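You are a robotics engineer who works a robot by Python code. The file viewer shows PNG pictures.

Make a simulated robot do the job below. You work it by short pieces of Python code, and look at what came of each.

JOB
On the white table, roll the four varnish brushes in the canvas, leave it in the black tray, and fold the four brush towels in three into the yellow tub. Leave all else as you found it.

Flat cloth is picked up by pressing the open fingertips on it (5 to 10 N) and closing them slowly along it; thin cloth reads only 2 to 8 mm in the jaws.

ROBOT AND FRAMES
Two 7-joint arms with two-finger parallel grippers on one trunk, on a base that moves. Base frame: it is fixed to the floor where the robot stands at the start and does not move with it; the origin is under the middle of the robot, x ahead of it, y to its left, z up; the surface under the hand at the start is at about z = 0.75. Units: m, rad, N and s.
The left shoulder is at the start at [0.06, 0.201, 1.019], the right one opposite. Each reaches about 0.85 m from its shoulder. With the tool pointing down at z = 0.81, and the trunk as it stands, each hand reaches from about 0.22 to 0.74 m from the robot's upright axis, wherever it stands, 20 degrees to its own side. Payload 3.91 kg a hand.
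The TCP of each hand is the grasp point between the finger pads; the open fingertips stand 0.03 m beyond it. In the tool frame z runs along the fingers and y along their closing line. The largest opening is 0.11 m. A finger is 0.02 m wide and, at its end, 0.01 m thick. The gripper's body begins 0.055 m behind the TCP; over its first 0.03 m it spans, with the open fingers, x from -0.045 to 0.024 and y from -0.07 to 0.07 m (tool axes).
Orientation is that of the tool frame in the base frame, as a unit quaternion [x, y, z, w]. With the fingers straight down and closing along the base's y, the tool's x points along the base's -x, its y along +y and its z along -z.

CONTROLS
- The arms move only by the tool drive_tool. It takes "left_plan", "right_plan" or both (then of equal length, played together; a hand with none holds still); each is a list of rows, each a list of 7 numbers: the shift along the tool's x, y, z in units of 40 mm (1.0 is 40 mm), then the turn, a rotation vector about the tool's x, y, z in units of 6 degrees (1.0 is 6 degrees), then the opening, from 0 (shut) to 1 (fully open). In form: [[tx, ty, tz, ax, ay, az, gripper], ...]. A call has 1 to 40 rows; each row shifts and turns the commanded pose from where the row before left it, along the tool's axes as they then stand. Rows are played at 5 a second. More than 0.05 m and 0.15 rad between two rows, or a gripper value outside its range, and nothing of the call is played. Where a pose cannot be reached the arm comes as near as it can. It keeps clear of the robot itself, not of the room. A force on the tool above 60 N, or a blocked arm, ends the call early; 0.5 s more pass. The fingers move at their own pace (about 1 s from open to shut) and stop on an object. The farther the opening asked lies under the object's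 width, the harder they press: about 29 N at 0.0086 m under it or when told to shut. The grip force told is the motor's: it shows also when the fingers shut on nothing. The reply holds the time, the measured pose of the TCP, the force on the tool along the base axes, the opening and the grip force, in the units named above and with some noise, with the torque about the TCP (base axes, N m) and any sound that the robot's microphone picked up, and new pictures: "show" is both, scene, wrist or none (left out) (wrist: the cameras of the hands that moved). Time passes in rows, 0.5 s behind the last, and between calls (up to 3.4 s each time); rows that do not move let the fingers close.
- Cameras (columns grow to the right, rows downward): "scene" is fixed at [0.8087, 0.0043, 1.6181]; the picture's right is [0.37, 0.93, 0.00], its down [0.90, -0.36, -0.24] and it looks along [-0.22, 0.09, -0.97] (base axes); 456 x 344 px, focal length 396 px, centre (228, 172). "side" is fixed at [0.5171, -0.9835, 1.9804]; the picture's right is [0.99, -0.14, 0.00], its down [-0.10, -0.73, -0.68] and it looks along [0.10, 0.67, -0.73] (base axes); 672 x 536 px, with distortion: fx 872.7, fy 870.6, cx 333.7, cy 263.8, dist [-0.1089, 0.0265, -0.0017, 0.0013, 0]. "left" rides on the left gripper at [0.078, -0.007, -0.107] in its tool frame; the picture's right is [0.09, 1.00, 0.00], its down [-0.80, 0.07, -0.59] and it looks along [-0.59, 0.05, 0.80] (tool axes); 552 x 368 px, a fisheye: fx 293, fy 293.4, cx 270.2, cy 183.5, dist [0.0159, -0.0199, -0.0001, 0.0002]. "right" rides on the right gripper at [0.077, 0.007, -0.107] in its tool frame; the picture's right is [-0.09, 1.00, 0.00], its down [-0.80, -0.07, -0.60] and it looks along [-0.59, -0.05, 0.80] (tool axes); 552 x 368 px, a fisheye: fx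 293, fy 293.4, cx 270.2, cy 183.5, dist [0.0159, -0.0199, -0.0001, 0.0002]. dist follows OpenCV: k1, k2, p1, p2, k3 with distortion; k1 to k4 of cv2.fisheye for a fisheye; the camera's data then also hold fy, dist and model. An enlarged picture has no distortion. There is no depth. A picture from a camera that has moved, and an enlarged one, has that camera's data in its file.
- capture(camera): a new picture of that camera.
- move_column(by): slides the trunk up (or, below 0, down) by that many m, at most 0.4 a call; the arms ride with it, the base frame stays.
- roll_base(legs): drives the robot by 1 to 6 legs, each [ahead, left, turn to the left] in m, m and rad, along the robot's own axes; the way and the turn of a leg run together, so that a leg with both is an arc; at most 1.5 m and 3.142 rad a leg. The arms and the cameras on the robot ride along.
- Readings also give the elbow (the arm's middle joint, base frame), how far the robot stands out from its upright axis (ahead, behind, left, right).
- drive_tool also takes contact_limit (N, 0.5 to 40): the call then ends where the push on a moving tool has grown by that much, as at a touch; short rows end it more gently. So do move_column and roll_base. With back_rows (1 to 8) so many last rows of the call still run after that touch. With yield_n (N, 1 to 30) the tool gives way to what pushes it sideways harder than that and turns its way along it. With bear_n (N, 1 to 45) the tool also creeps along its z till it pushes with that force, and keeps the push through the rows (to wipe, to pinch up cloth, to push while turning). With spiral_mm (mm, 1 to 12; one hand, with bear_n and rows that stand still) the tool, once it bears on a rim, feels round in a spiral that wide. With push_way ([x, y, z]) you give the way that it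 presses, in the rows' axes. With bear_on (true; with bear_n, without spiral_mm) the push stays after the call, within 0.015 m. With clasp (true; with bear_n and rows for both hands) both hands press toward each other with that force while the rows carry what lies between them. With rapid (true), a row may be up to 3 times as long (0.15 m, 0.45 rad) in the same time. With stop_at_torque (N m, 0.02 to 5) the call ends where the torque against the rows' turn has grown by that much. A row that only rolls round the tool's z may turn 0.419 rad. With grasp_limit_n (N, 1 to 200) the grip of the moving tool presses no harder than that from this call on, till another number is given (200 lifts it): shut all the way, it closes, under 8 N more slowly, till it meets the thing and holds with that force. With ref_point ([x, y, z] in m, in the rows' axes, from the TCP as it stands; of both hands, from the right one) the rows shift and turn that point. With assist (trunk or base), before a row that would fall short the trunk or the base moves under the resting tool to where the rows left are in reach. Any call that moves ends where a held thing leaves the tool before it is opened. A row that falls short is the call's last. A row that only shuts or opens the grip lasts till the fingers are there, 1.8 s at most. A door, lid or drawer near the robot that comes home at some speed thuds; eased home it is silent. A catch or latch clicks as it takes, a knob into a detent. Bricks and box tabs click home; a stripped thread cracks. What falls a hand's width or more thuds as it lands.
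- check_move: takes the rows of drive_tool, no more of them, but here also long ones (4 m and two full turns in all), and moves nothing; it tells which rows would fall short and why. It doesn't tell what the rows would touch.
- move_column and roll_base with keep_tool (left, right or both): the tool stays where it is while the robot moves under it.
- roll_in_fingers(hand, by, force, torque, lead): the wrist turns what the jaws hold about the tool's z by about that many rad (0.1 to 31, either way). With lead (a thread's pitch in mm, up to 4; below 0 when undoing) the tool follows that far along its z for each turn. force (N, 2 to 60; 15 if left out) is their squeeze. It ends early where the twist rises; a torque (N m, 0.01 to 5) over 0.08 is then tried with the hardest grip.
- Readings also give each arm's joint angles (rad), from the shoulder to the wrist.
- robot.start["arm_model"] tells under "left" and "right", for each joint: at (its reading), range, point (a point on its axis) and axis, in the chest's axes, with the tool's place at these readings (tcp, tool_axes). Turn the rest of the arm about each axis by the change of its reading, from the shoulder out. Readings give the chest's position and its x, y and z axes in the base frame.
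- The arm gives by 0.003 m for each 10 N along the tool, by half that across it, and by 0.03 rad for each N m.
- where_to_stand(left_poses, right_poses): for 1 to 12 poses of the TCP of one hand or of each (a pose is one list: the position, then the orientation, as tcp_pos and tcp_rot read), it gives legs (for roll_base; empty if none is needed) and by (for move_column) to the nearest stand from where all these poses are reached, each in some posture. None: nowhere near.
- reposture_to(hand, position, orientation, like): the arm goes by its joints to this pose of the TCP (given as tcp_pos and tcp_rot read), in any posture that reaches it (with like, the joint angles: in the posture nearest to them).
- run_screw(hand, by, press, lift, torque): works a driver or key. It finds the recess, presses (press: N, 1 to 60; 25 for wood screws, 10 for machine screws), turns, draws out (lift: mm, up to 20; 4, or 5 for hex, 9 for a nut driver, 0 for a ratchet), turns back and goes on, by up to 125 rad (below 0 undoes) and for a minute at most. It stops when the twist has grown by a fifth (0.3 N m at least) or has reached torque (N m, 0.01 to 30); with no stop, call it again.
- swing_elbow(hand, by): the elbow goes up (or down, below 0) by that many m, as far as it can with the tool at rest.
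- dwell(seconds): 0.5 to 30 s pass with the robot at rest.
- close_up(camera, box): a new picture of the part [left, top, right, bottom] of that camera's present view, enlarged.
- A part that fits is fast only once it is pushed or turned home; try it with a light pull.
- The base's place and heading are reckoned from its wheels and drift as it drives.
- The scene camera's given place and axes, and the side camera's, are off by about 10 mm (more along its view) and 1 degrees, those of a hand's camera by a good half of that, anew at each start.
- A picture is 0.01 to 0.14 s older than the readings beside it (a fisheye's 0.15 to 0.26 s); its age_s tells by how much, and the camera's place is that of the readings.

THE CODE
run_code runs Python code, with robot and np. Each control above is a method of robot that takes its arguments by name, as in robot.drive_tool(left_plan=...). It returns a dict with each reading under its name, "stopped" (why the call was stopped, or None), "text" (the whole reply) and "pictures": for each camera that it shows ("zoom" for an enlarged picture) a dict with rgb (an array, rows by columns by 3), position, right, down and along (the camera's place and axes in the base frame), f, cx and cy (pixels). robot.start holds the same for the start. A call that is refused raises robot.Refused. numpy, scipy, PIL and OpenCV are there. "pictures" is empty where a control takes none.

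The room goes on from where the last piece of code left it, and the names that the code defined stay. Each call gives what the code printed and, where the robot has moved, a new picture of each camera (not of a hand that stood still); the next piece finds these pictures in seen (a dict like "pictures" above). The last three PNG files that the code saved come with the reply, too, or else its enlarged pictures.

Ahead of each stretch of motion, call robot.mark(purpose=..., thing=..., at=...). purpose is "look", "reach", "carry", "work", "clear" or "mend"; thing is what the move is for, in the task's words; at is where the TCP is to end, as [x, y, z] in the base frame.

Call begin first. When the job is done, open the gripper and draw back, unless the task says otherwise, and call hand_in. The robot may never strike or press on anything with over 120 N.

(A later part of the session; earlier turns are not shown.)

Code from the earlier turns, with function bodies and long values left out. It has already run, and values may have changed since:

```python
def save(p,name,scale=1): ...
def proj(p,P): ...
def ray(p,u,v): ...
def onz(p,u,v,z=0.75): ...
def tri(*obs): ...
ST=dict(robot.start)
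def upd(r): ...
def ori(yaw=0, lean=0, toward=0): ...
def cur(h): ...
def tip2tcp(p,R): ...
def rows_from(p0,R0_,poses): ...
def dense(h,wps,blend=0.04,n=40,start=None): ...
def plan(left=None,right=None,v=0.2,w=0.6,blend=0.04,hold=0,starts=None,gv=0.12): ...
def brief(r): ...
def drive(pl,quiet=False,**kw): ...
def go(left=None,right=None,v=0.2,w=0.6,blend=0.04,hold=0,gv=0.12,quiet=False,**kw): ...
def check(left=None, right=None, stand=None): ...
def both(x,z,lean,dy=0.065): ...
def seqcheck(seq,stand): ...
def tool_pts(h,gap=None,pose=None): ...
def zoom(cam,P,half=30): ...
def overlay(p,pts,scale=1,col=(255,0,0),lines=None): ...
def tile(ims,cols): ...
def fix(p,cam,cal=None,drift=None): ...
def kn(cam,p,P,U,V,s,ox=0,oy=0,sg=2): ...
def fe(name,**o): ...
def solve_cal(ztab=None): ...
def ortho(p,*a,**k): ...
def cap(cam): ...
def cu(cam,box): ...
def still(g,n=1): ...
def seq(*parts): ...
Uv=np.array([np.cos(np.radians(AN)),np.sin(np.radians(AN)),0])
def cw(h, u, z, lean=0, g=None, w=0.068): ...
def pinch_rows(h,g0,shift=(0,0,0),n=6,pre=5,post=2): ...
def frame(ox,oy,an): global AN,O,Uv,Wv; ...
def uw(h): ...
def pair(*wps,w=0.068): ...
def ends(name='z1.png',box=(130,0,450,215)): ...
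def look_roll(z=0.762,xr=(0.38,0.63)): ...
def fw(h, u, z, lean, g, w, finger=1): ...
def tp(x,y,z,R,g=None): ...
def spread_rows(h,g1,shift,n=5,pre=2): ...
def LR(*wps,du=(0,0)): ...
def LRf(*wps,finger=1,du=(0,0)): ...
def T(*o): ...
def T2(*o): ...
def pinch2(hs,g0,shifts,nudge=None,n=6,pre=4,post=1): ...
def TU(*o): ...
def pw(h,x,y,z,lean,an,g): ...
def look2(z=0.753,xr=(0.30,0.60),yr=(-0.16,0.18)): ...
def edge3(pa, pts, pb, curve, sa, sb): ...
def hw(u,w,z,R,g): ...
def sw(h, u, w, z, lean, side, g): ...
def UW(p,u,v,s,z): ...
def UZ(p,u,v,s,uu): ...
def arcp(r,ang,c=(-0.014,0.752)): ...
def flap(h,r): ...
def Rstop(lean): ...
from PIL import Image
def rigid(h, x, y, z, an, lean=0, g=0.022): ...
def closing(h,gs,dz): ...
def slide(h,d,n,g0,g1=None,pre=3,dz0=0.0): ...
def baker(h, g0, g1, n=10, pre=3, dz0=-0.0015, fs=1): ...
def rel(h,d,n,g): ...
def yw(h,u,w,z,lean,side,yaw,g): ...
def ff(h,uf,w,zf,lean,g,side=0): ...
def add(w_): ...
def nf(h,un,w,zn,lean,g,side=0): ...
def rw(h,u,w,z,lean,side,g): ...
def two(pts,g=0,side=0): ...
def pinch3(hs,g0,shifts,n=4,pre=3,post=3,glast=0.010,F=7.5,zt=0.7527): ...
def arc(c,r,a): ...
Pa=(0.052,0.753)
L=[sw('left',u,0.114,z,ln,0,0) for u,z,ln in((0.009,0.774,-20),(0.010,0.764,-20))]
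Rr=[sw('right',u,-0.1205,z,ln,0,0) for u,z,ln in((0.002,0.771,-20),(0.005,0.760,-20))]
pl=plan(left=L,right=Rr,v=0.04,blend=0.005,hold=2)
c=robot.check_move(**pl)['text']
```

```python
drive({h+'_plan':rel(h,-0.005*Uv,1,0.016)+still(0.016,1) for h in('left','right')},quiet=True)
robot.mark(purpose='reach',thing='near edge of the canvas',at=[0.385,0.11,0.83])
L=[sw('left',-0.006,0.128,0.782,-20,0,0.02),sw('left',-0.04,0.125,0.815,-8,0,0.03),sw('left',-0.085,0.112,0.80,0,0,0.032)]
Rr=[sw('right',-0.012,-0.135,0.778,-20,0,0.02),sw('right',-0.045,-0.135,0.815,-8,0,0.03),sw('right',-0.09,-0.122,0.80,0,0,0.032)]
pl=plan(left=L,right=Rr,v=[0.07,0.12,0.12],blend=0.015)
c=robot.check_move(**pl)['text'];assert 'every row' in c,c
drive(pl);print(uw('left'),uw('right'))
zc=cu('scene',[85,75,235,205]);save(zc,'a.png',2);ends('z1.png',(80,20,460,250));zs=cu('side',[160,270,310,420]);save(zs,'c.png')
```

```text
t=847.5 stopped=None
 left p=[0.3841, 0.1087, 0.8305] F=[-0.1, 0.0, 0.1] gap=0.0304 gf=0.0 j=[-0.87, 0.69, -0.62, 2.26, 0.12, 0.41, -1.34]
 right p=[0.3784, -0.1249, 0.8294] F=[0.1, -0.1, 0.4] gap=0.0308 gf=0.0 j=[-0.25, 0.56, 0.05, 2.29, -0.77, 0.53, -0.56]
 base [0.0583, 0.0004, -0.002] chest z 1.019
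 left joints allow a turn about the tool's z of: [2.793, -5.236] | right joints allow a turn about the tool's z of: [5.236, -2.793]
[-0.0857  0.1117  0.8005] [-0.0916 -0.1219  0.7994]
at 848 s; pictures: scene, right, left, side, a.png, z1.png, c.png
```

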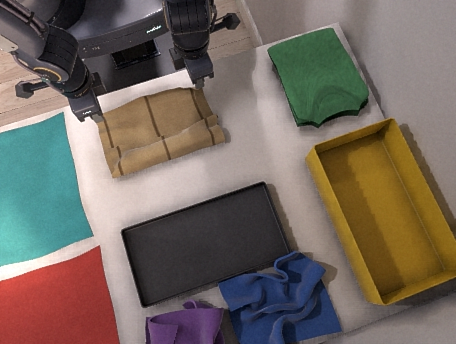

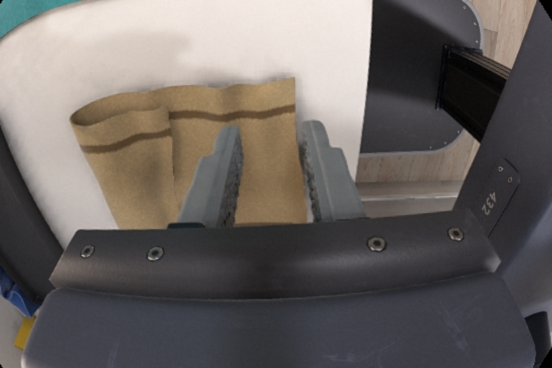

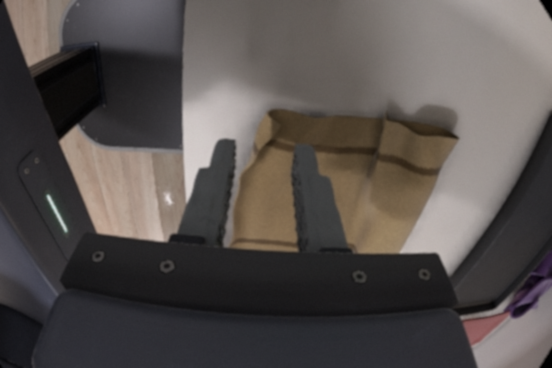

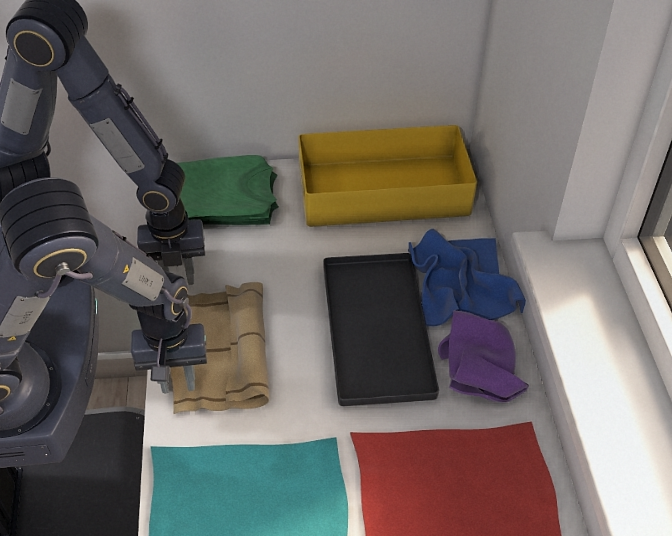

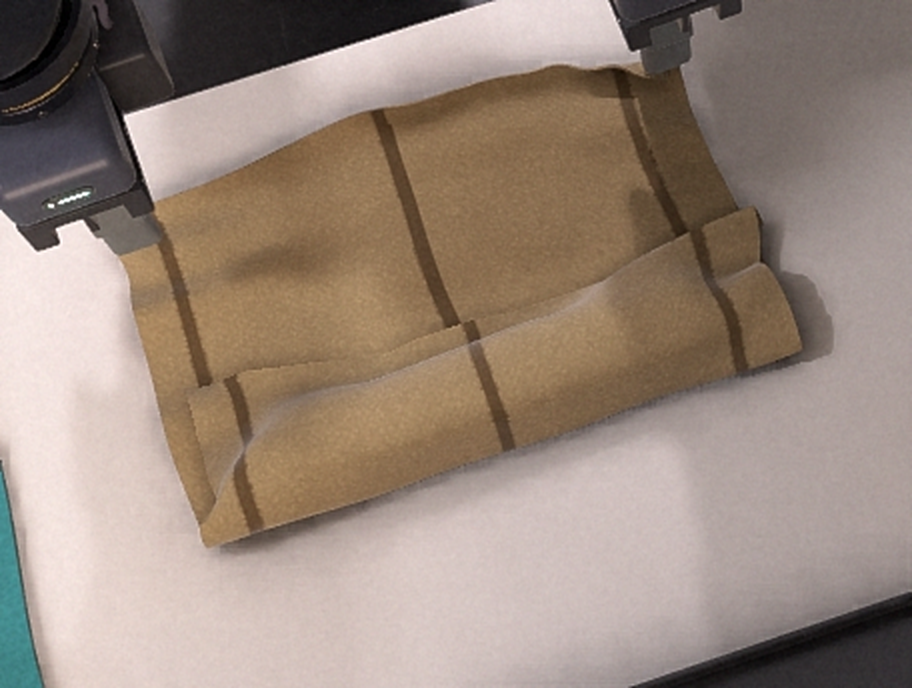

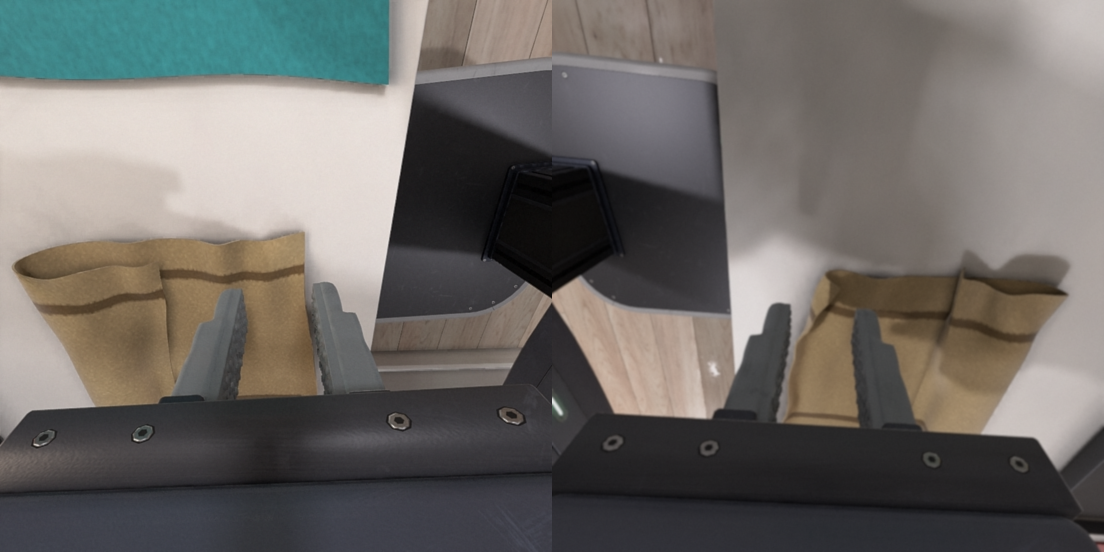

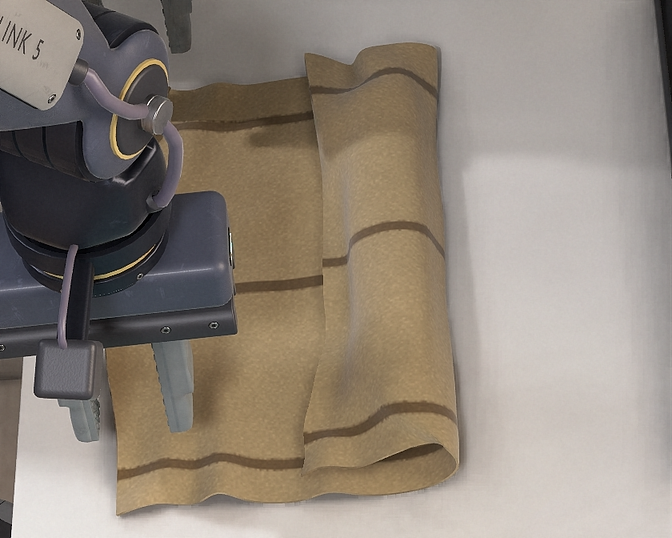

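```python
zc=cu('scene',[140,115,190,170]);zs=cu('side',[215,315,275,360]);save(zc,'a.png',2);save(zs,'b.png',1.5)
```

```text
at 848 s; pictures: a.png, b.png
```

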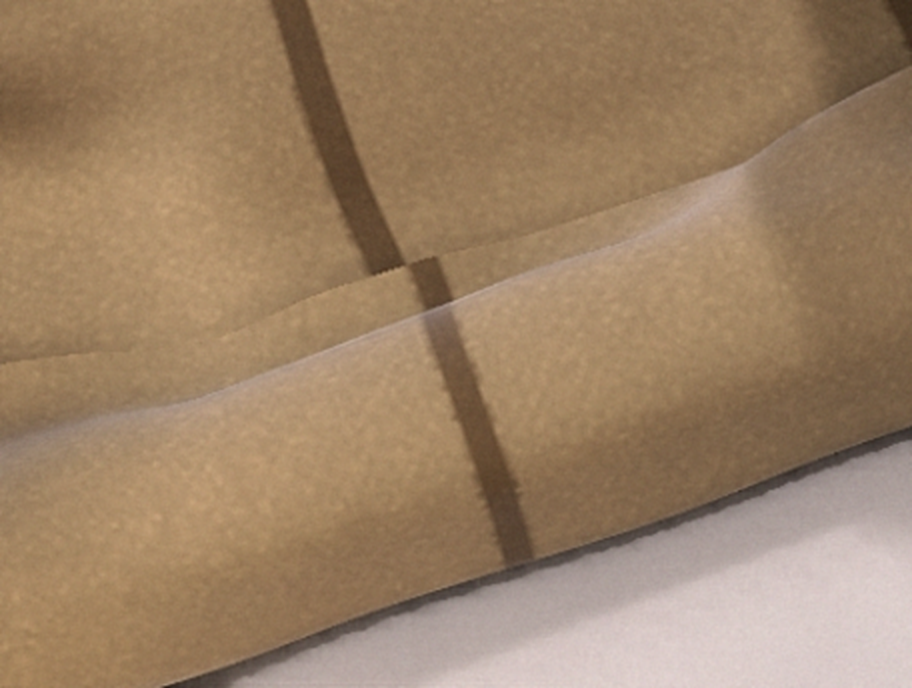

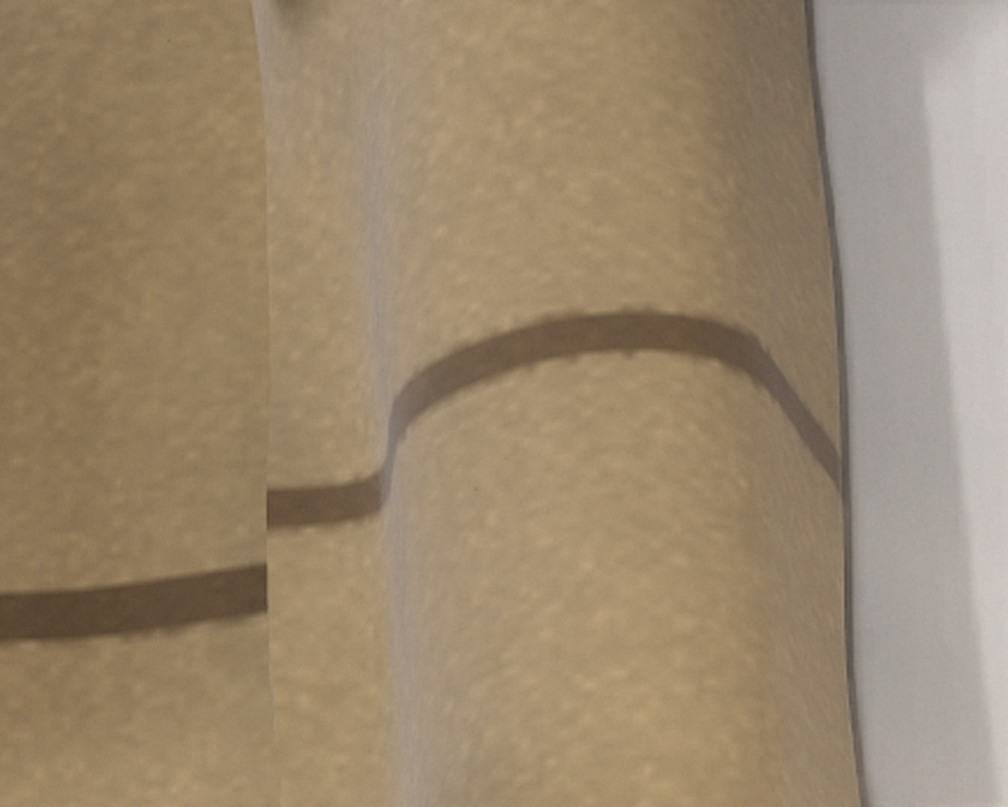

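```python
curve=[(424,260),(436,305),(450,350),(470,415),(495,485),(518,562)]
edge3(zs,[(270,508),(330,504),(380,492),(400,410),(450,378),(520,348),(620,330),(720,343),(765,370),(800,420),(838,470)],zc,curve,1.5,2)
print('base');edge3(zs,[(20,616),(130,610),(262,588)],zc,[(290,0),(310,80),(345,180),(388,270)],1.5,2)
```

```text
[-0.0021 -0.0066  0.7552] [0.2, 0.1]
[ 0.0042 -0.0072  0.7556] [0.1, 0.1]
[ 0.0096 -0.0076  0.7571] [0.1, 0.0]
[ 0.0128 -0.0072  0.7701] [0.0, 0.0]
[ 0.0184 -0.0073  0.7747] [0.1, 0.1]
[ 0.026  -0.0076  0.7788] [0.0, 0.0]
[ 0.0366 -0.0081  0.7807] [0.1, 0.0]
[ 0.0469 -0.0085  0.7773] [0.1, 0.1]
[ 0.0513 -0.0088  0.7724] [0.2, 0.1]
[ 0.0545 -0.0094  0.7641] [0.0, 0.0]
[ 0.058  -0.01    0.7558] [0.0, 0.0]
base
[-0.0292 -0.0149  0.7519] [0.2, 0.1]
[-0.0177 -0.0146  0.7505] [0.1, 0.0]
[-0.004  -0.0136  0.7509] [2.1, 0.9]
at 848 s; pictures: none, as the robot has not moved
```

```python
zl=cu('left',[215,80,335,220]);zr=cu('right',[215,55,335,195])
tile([Image.fromarray(zr['rgb']),Image.fromarray(zl['rgb'])],2).save('a.png')
zc=cu('scene',[165,70,215,110]);save(zc,'b.png',2)
```

```text
at 848 s; pictures: a.png, b.png
```

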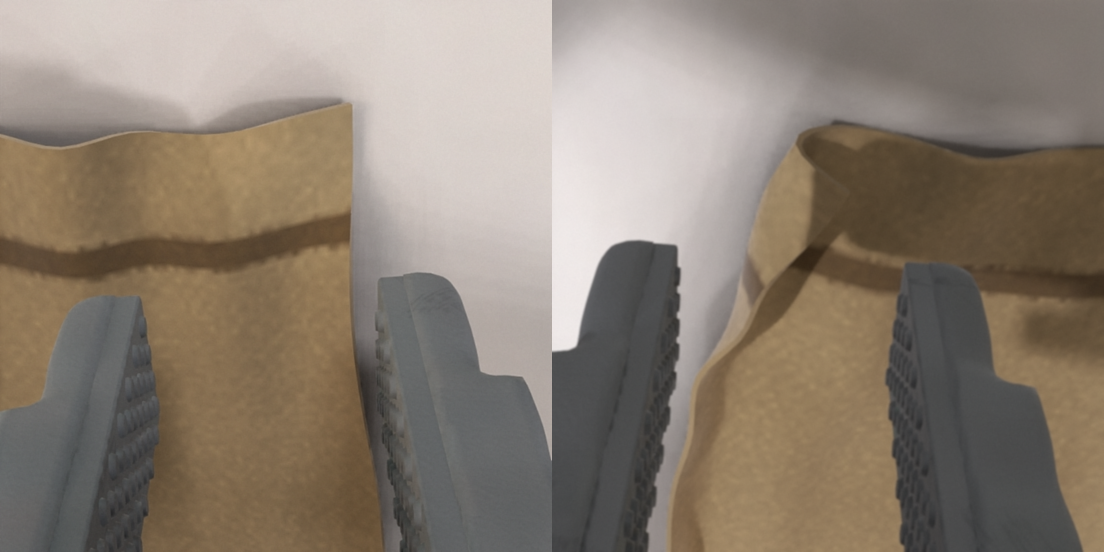

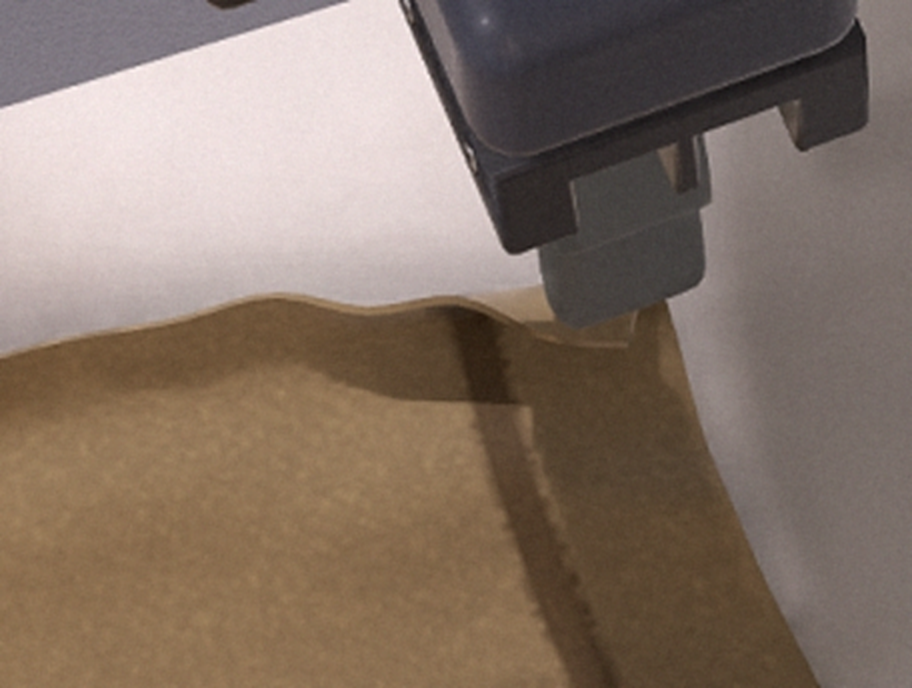

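```python
for px in ((352,103),(351,170),(350,225),(352,320)): print('R',UW(zr,*px,1,0.754))
print('Lcorner',TU((zl,848-552,190,1),(zc,628,345,2)))
print('Lstripe edge',TU((zl,762-552,295,1),(zc,472,305,2)))
for px in ((800,135),(765,190),(748,255),(735,310),(700,375)): print('L fold',UW(zl,px[0]-552,px[1],1,0.757))
print('L side',UW(zl,950-552,152,1,0.753),UW(zl,1080-552,150,1,0.753))
```

```text
R [-0.106  -0.1418  0.754 ]
R [-0.1055 -0.1308  0.754 ]
R [-0.1049 -0.1212  0.754 ]
R [-0.1046 -0.103   0.754 ]
Lcorner (array([-0.075 ,  0.1135,  0.7605]), [0.6, 0.4])
Lstripe edge (array([-0.0876,  0.0947,  0.7645]), [6.7, 4.5])
L fold [-0.0839  0.1214  0.757 ]
L fold [-0.0892  0.1108  0.757 ]
L fold [-0.0915  0.0976  0.757 ]
L fold [-0.0934  0.0857  0.757 ]
L fold [-0.0996  0.0701  0.757 ]
L side [-0.0571  0.1188  0.753 ] [-0.0343  0.1211  0.753 ]
at 848 s; pictures: none, as the robot has not moved
```

```python
pl=plan(left=[sw('left',-0.0835,0.106,0.778,0,0,0.031),sw('left',-0.0835,0.105,0.755,0,0,0.031)],right=[sw('right',-0.093,-0.123,0.778,0,0,0.031),sw('right',-0.093,-0.123,0.755,0,0,0.031)],v=0.08,blend=0.008)
c=robot.check_move(**pl)['text'];assert 'every row' in c,c
drive(pl,quiet=True)
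ok=pinch3(('left','right'),0.031,{'left':0.003*Uv,'right':0.0155*Uv},glast=0.012,F=6.5);print(ok)
ends('z1.png',(200,60,350,210))
```

```text
left [-0.0805  0.1045  0.7518] gap 0.0032 gf 3.5 F [0.2, -0.5, 3.5]
right [-0.0765 -0.1222  0.7515] gap 0.0032 gf 6.9 F [-2.4, -0.3, 8.4]
False
at 851 s; pictures: scene, right, left, side, z1.png
```

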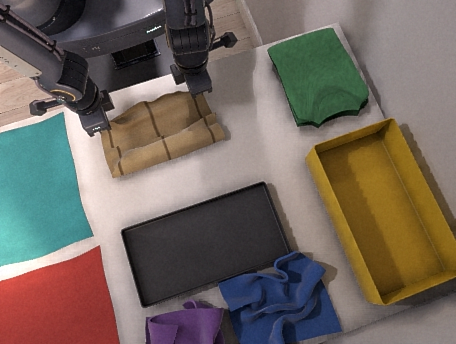

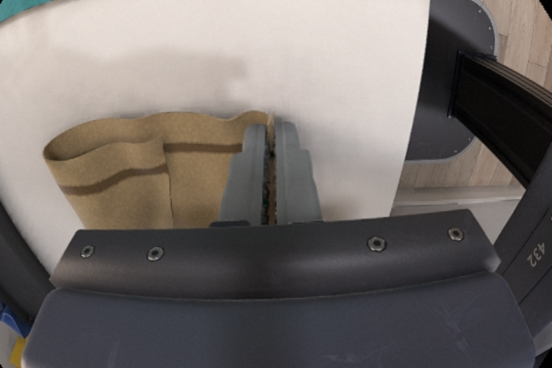

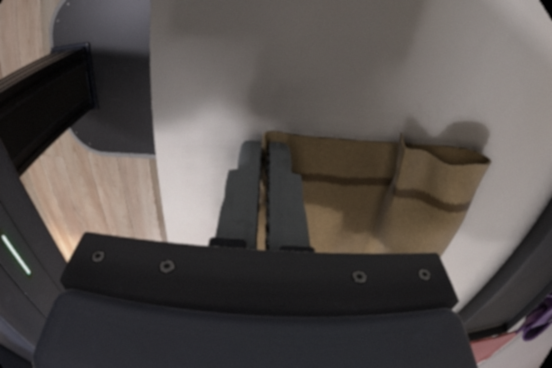

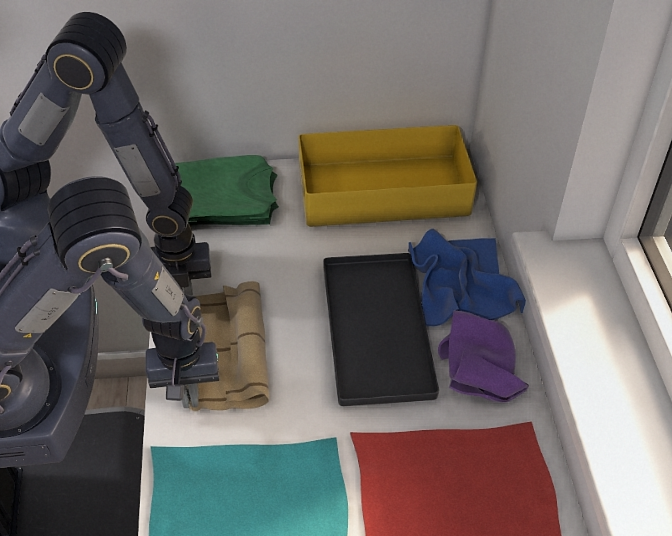

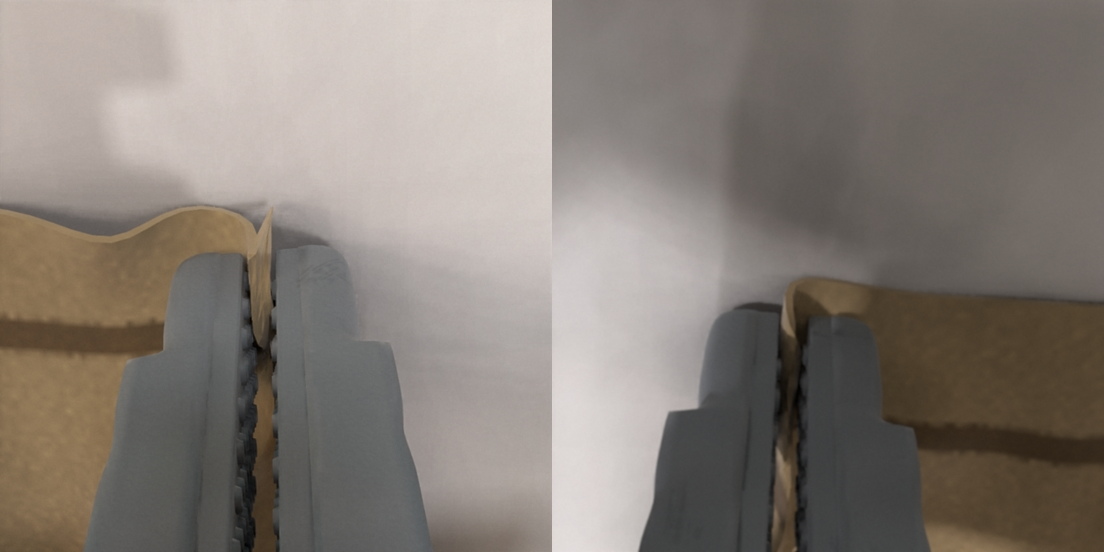

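```python
drive({h+'_plan':rel(h,[0,0,0.003],1,0)+still(0,3) for h in('left','right')},quiet=True)
for h in('left','right'): print(h,uw(h),ST[h+'_finger_gap'],ST[h+'_finger_force'],ST[h+'_contact_force'])
```

```text
left [-0.0802  0.1045  0.753 ] 0.0024 29.1 [0.1, -0.7, 0.6]
right [-0.0761 -0.1232  0.7531] 0.0032 6.5 [0.1, 0.3, 0.1]
at 853 s; pictures: scene, side
```

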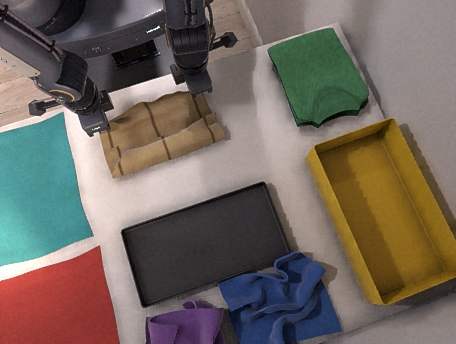

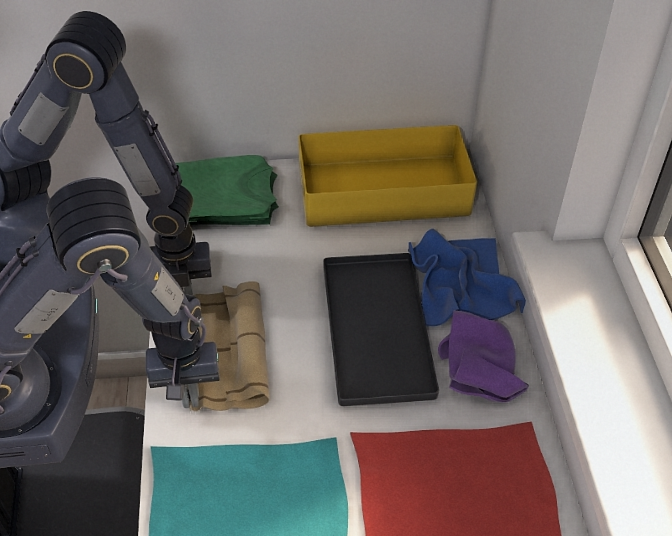

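```python
robot.mark(purpose='work',thing='canvas, outer turn round the varnish brushes',at=[0.555,0.105,0.82])
def outer(r):
    P=[(*arc((0.012,0.753),r-0.002,a),ln) for a,ln in((160,0),(135,0),(110,2),(90,5))]
    P+=[(*arc((0.014,0.773),r-0.020,a),ln) for a,ln in((65,8),(42,11))]
    P+=[(*arc((0.032,0.783),r-0.038,a),ln) for a,ln in((17,14),)]
    return P
L=[sw('left',u,0.1065,z,ln,0,0) for u,z,ln in outer(0.092)]
Rr=[sw('right',u,-0.1235,z,ln,0,0) for u,z,ln in outer(0.089)]
pl=plan(left=L,right=Rr,v=0.08,blend=0.012,hold=1)
c=robot.check_move(**pl)['text'];assert 'every row' in c,c
drive(pl);print(uw('left'),uw('right'))
save(cu('scene',[95,100,235,205]),'a.png',2);ends('z1.png',(130,20,420,250));save(cu('side',[200,270,320,410]),'c.png')
```

```text
t=856.7 stopped=None
 left p=[0.561, 0.1037, 0.8281] F=[0.5, -1.1, 0.4] gap=0.0024 gf=29.1 j=[-0.5, 1.03, -0.52, 1.4, 0.16, 1.1, -1.48]
 right p=[0.5578, -0.1256, 0.8258] F=[0.1, 0.7, 0.4] gap=0.0032 gf=6.4 j=[-0.03, 0.94, 0.19, 1.43, -0.49, 1.16, -1.07]
 base [0.0583, 0.0003, -0.002] chest z 1.020
 left joints allow a turn about the tool's z of: [2.094, -5.061] | right joints allow a turn about the tool's z of: [5.061, -2.269]
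[0.0837 0.1066 0.799 ] [ 0.0804 -0.1225  0.7967]
at 857 s; pictures: scene, right, left, side, a.png, z1.png, c.png
```

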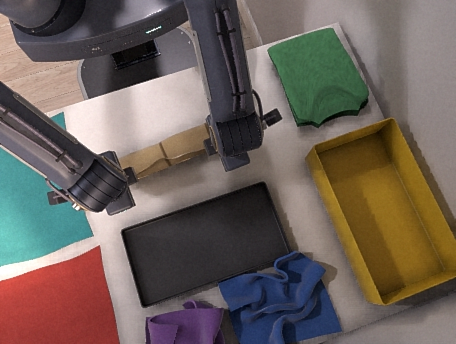

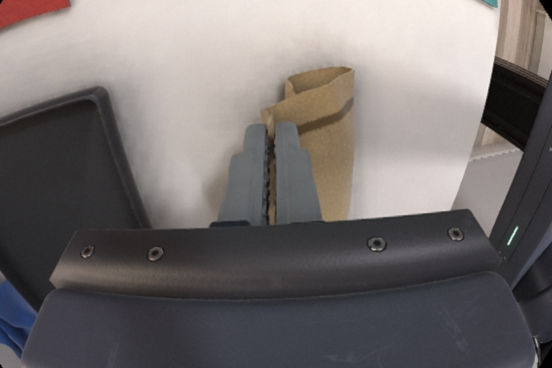

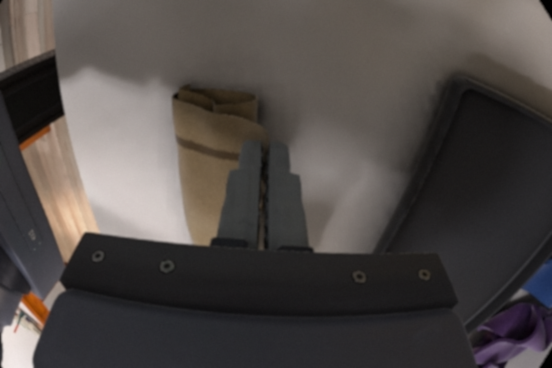

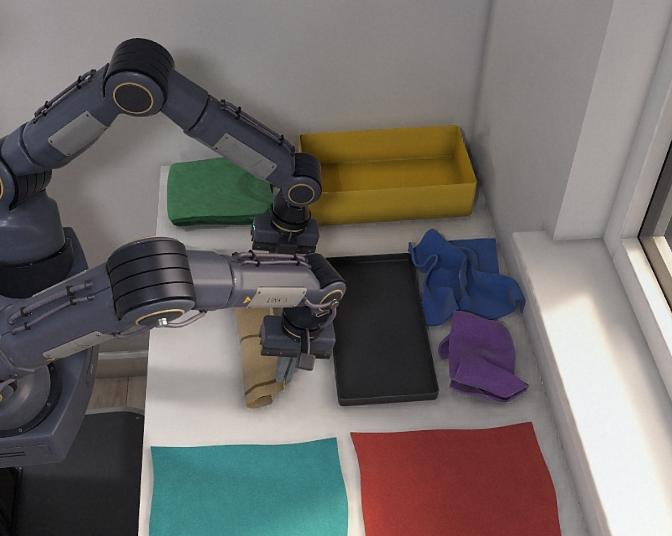

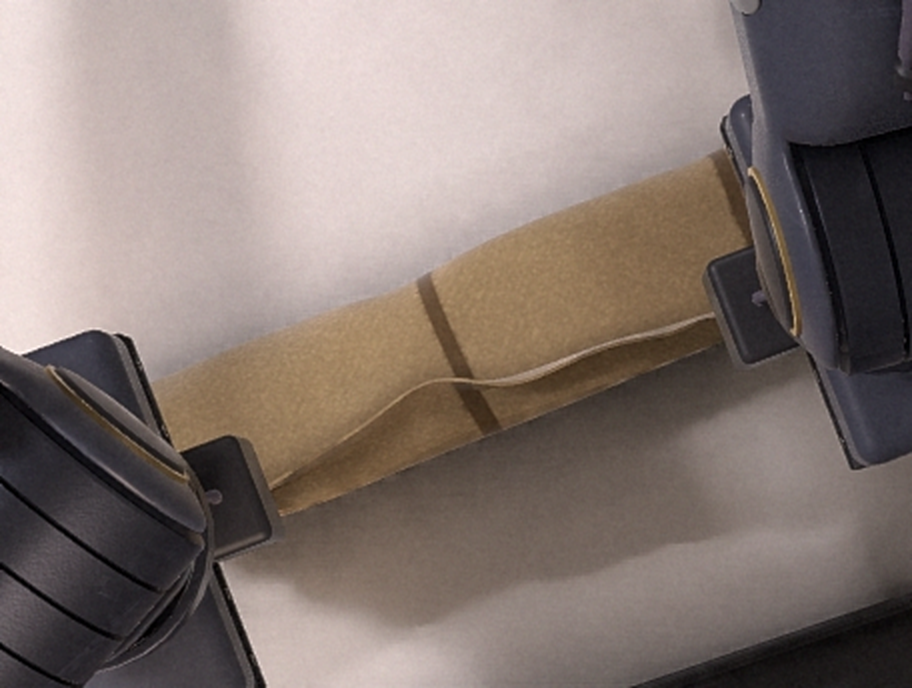

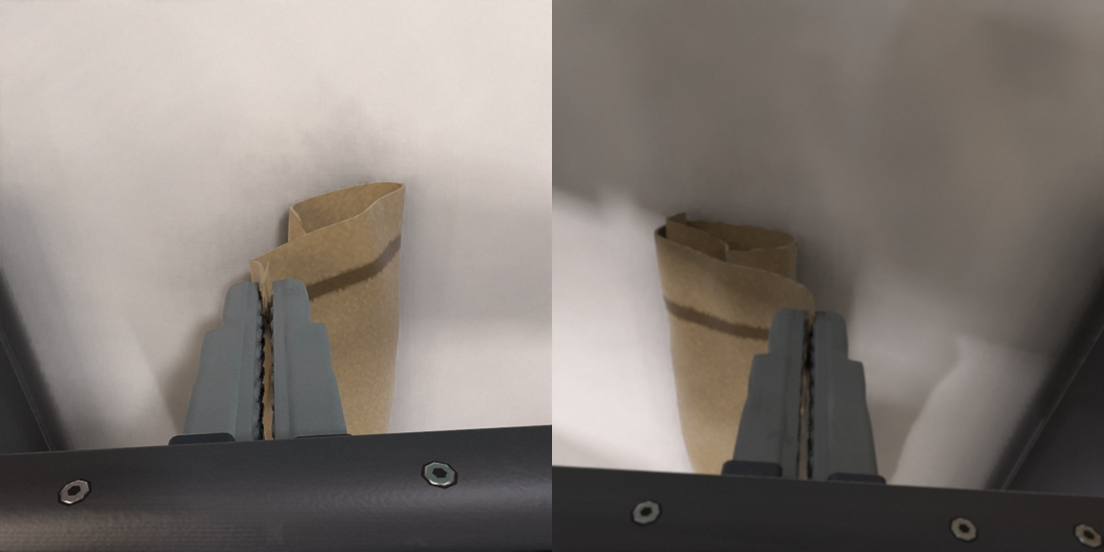

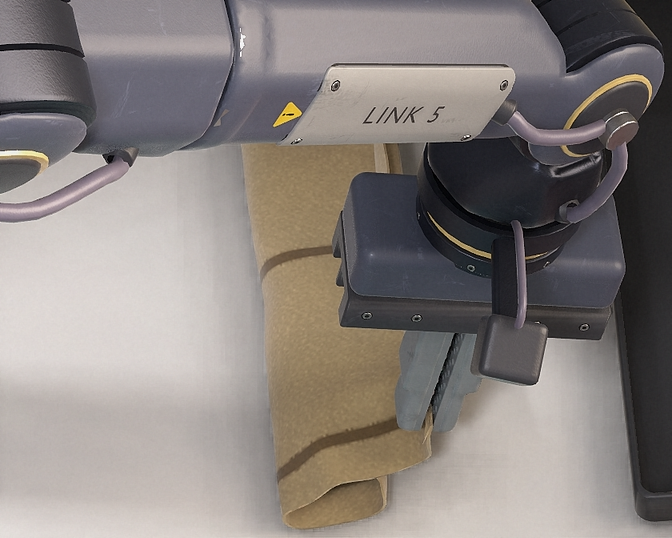

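```python
import inspect
print(uw('left'), uw('right'))
print({k:v for k,v in ST.items() if 'finger' in k or 'force' in k})
```

```text
[0.0837 0.1066 0.799 ] [ 0.0804 -0.1225  0.7967]
{'left_contact_force': [0.5, -1.1, 0.4], 'left_finger_gap': 0.0024, 'left_finger_force': 29.1, 'right_contact_force': [0.1, 0.7, 0.4], 'right_finger_gap': 0.0032, 'right_finger_force': 6.4, 'left_mean force': [0.08, -0.65, 0.82], 'right_mean force': [0.03, 0.36, 0.24]}
at 857 s; pictures: none, as the robot has not moved
```

```python
look2(z=0.77,xr=(0.42,0.66),yr=(-0.16,0.16))
zs=cu('scene',[85,75,285,225]);zd=cu('side',[190,250,370,410])
tile([Image.fromarray(zs['rgb']),Image.fromarray(zd['rgb'])],2).save('s1.png')
```

```text
at 857 s; pictures: o1.png, z1.png, s1.png
```

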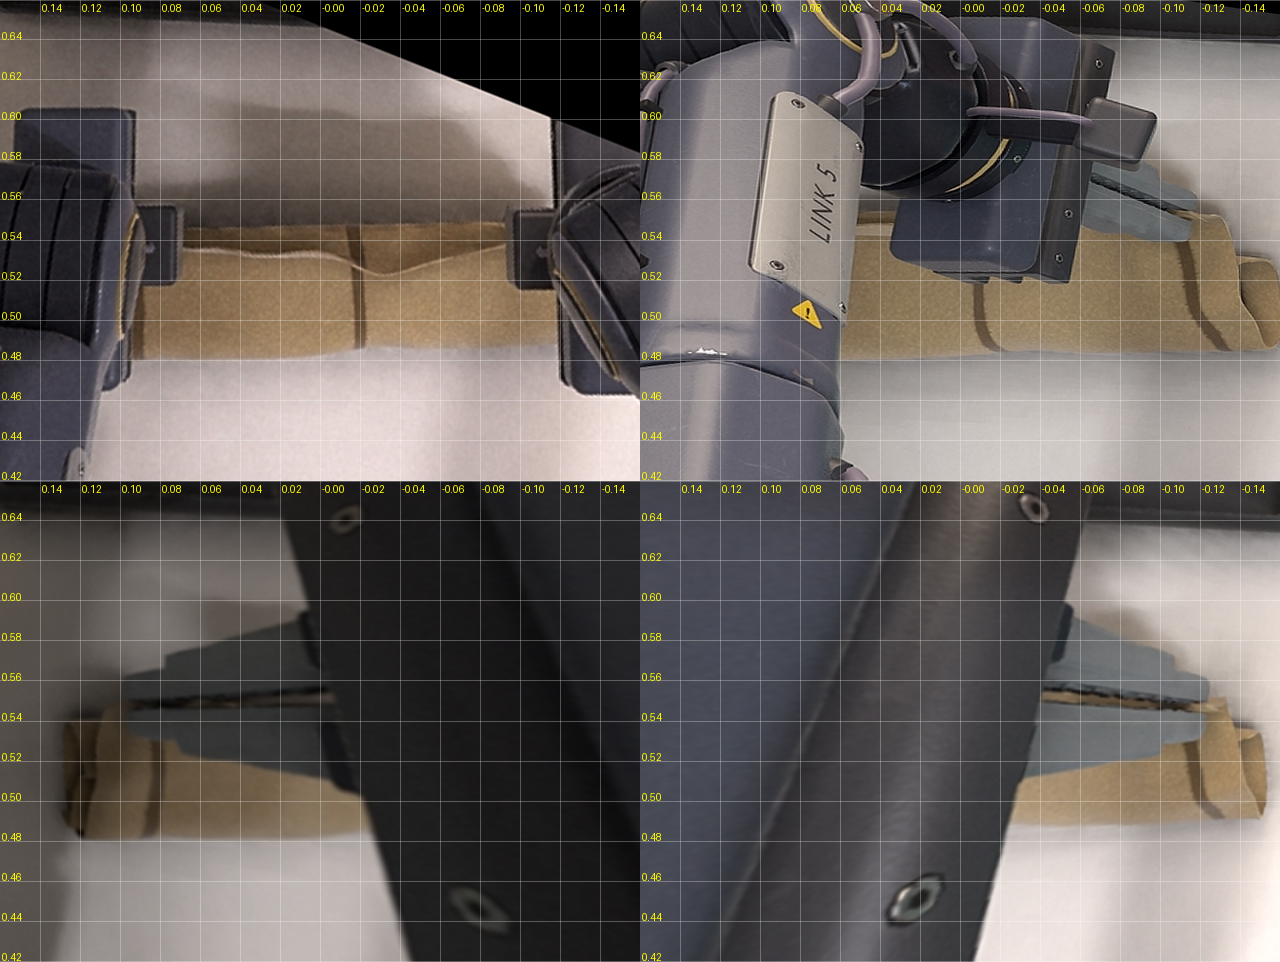

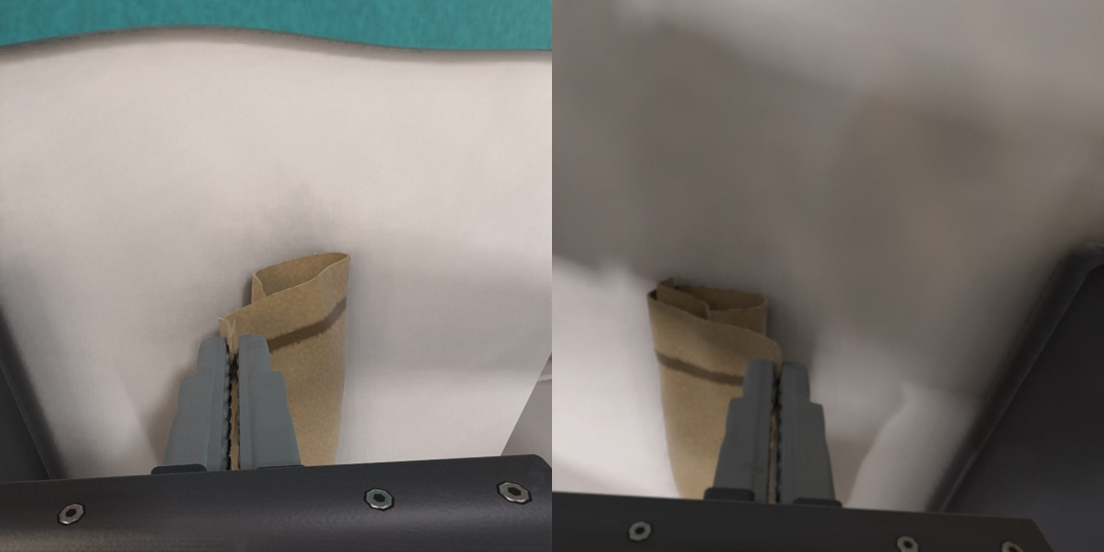

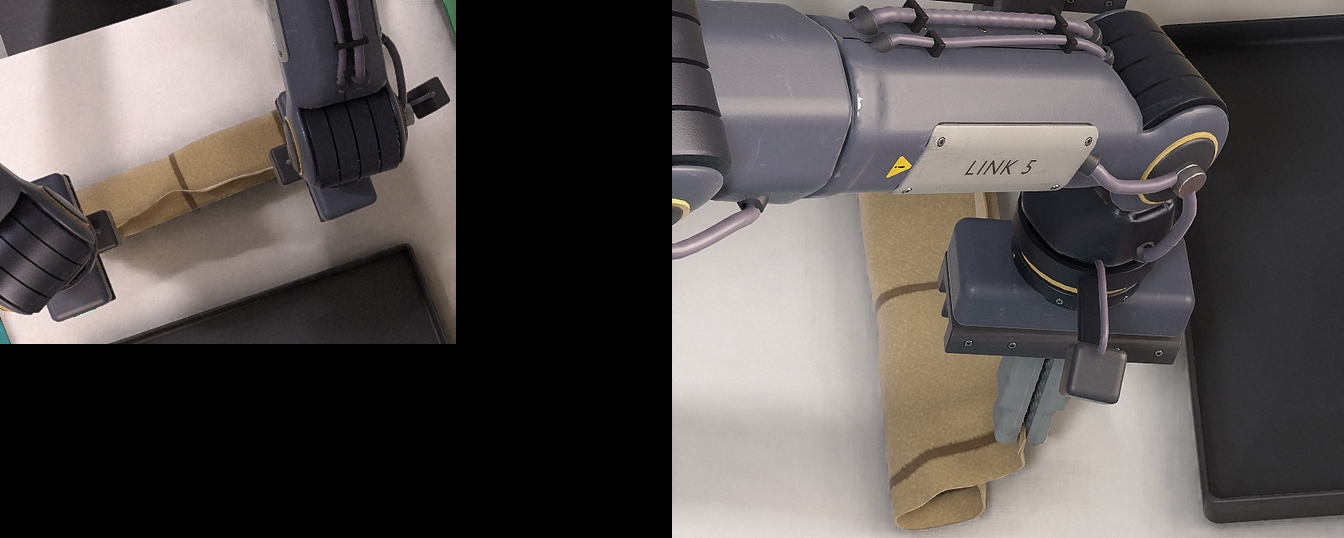

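```python
pr=cu('right',(230,70,370,190));pl_=cu('left',(165,80,305,200));ps=cu('side',(240,365,300,413))
for p in (pr,pl_,ps): print(p['rgb'].shape)
save(pr,'a.png',1.6);save(pl_,'b.png',1.6);save(ps,'c.png',1.4)
```

```text
(552, 552, 3)
(552, 552, 3)
(538, 672, 3)
at 857 s; pictures: a.png, b.png, c.png
```

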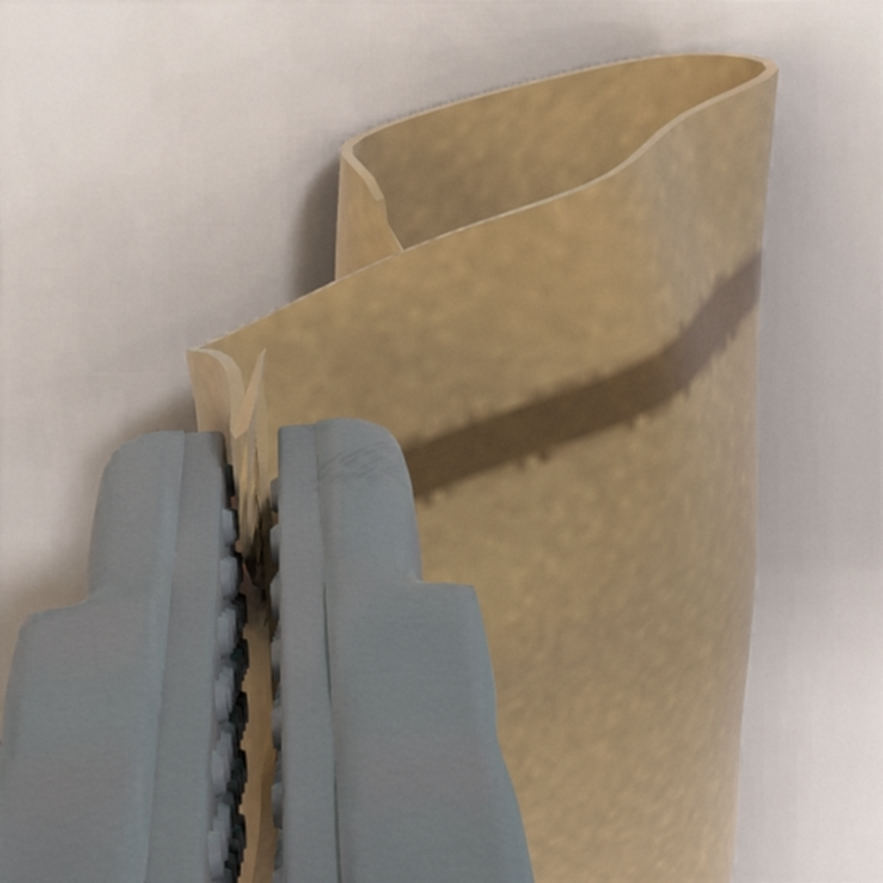

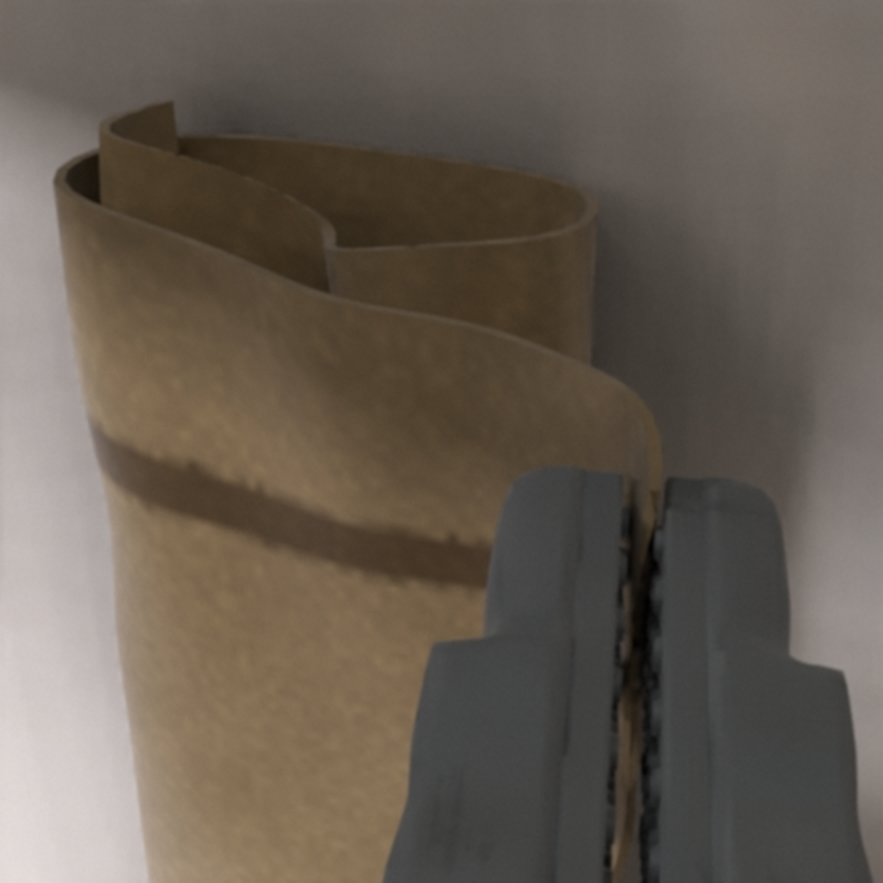

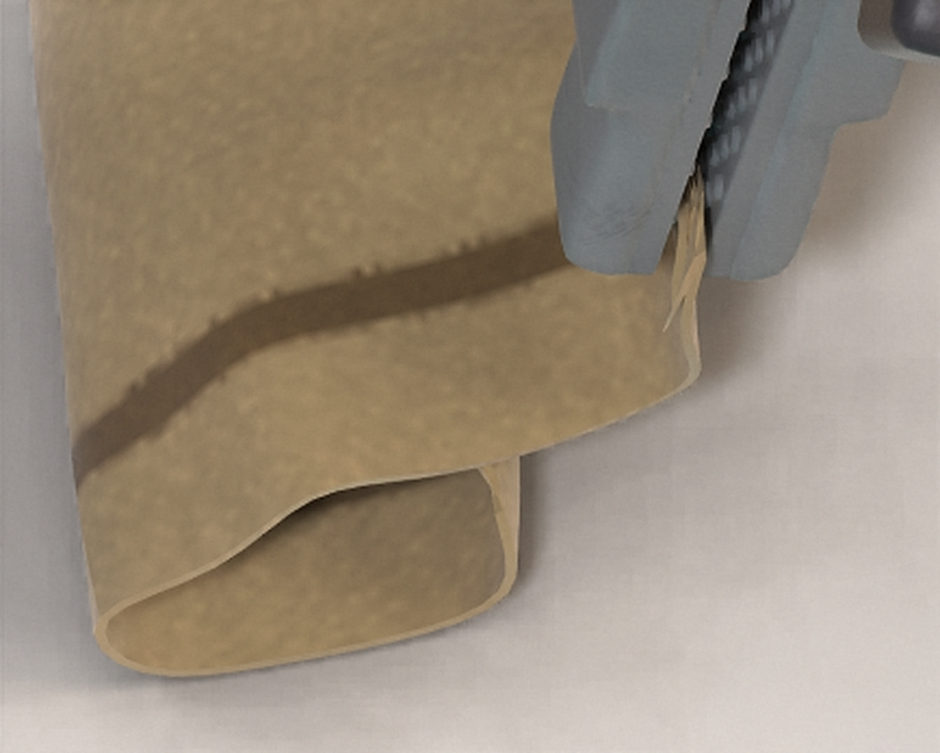

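```python
print('near wall', TU((pr,775,68,1.6),(ps,100,635,1.4)))
print('far wall', TU((pr,343,150,1.6),(ps,515,585,1.4)))
print('flap bend', TU((pr,190,352,1.6),(ps,697,378,1.4)))
print('flap hump', TU((pr,610,177,1.6),(ps,310,500,1.4)))
print('corner', TU((pr,263,350,1.6),(ps,665,332,1.4)))
for nm,(u,v) in dict(near=(58,180),far=(597,210),inner_end=(173,102)).items():
    print('L',nm,[UW(pl_,u,v,1.6,z) for z in (0.755,0.765)])
```

```text
near wall (array([ 0.0156, -0.1441,  0.7593]), [1.0, 1.1])
far wall (array([ 0.0608, -0.1414,  0.7552]), [2.7, 2.8])
flap bend (array([ 0.0824, -0.1311,  0.7751]), [3.3, 3.3])
flap hump (array([ 0.0397, -0.1404,  0.7738]), [2.3, 2.4])
corner (array([ 0.0791, -0.1372,  0.7926]), [4.2, 3.8])
L near [array([0.0017, 0.1159, 0.755 ]), array([0.0081, 0.1201, 0.765 ])]
L far [array([0.0672, 0.1234, 0.755 ]), array([0.0699, 0.1272, 0.765 ])]
L inner_end [array([0.0174, 0.1274, 0.755 ]), array([0.0229, 0.1309, 0.765 ])]
at 857 s; pictures: none, as the robot has not moved
```

```python
L=[rw('left',u,0.1066,z,l,0,0) for u,z,l in[(0.089,0.784,22),(0.088,0.771,29),(0.085,0.7615,33)]]
Rr=[rw('right',u,-0.1225,z,l,0,0) for u,z,l in[(0.086,0.783,22),(0.085,0.771,29),(0.082,0.7615,33)]]
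print((cur('left')[1].inv()*rw('left',0.08,0.1,0.8,14,0,0)[1]).magnitude(),(cur('right')[1].inv()*rw('right',0.08,-0.1,0.8,14,0,0)[1]).magnitude())
pl=plan(L,Rr,v=0.04,w=0.35,blend=0.01)
c=robot.check_move(**pl);print(c['text'][:400]);assert 'every row' in c['text']
robot.mark(purpose='work',thing='canvas',at=[float(x) for x in L[-1][0]])
drive(pl);print(uw('left'),uw('right'))
pr=cu('right',(200,40,400,200));pl_=cu('left',(140,50,340,210));ps=cu('side',(230,345,330,425));zs=cu('scene',[105,85,285,220])
tile([Image.fromarray(p['rgb']) for p in(pr,pl_,ps,zs)],2).save('a.png')
```

```text
0.003619453303506987 0.00589374449692569
every row is in reach
t=858.7 stopped=None
 left p=[0.5712, 0.1036, 0.7861] F=[0.4, -1.3, 0.3] gap=0.0024 gf=28.7 j=[-0.33, 1.3, -0.45, 0.99, 0.18, 1.52, -1.47]
 right p=[0.5686, -0.1256, 0.7867] F=[0.4, 0.9, 0.4] gap=0.0032 gf=7.3 j=[-0.0, 1.23, 0.19, 1.03, -0.4, 1.54, -1.19]
 base [0.0583, 0.0003, -0.002] chest z 1.020
 left joints allow a turn about the tool's z of: [1.92, -4.887] | right joints allow a turn about the tool's z of: [4.712, -2.094]
[0.0849 0.1067 0.7609] [ 0.0822 -0.1228  0.7616]
at 859 s; pictures: scene, right, left, side, a.png
```

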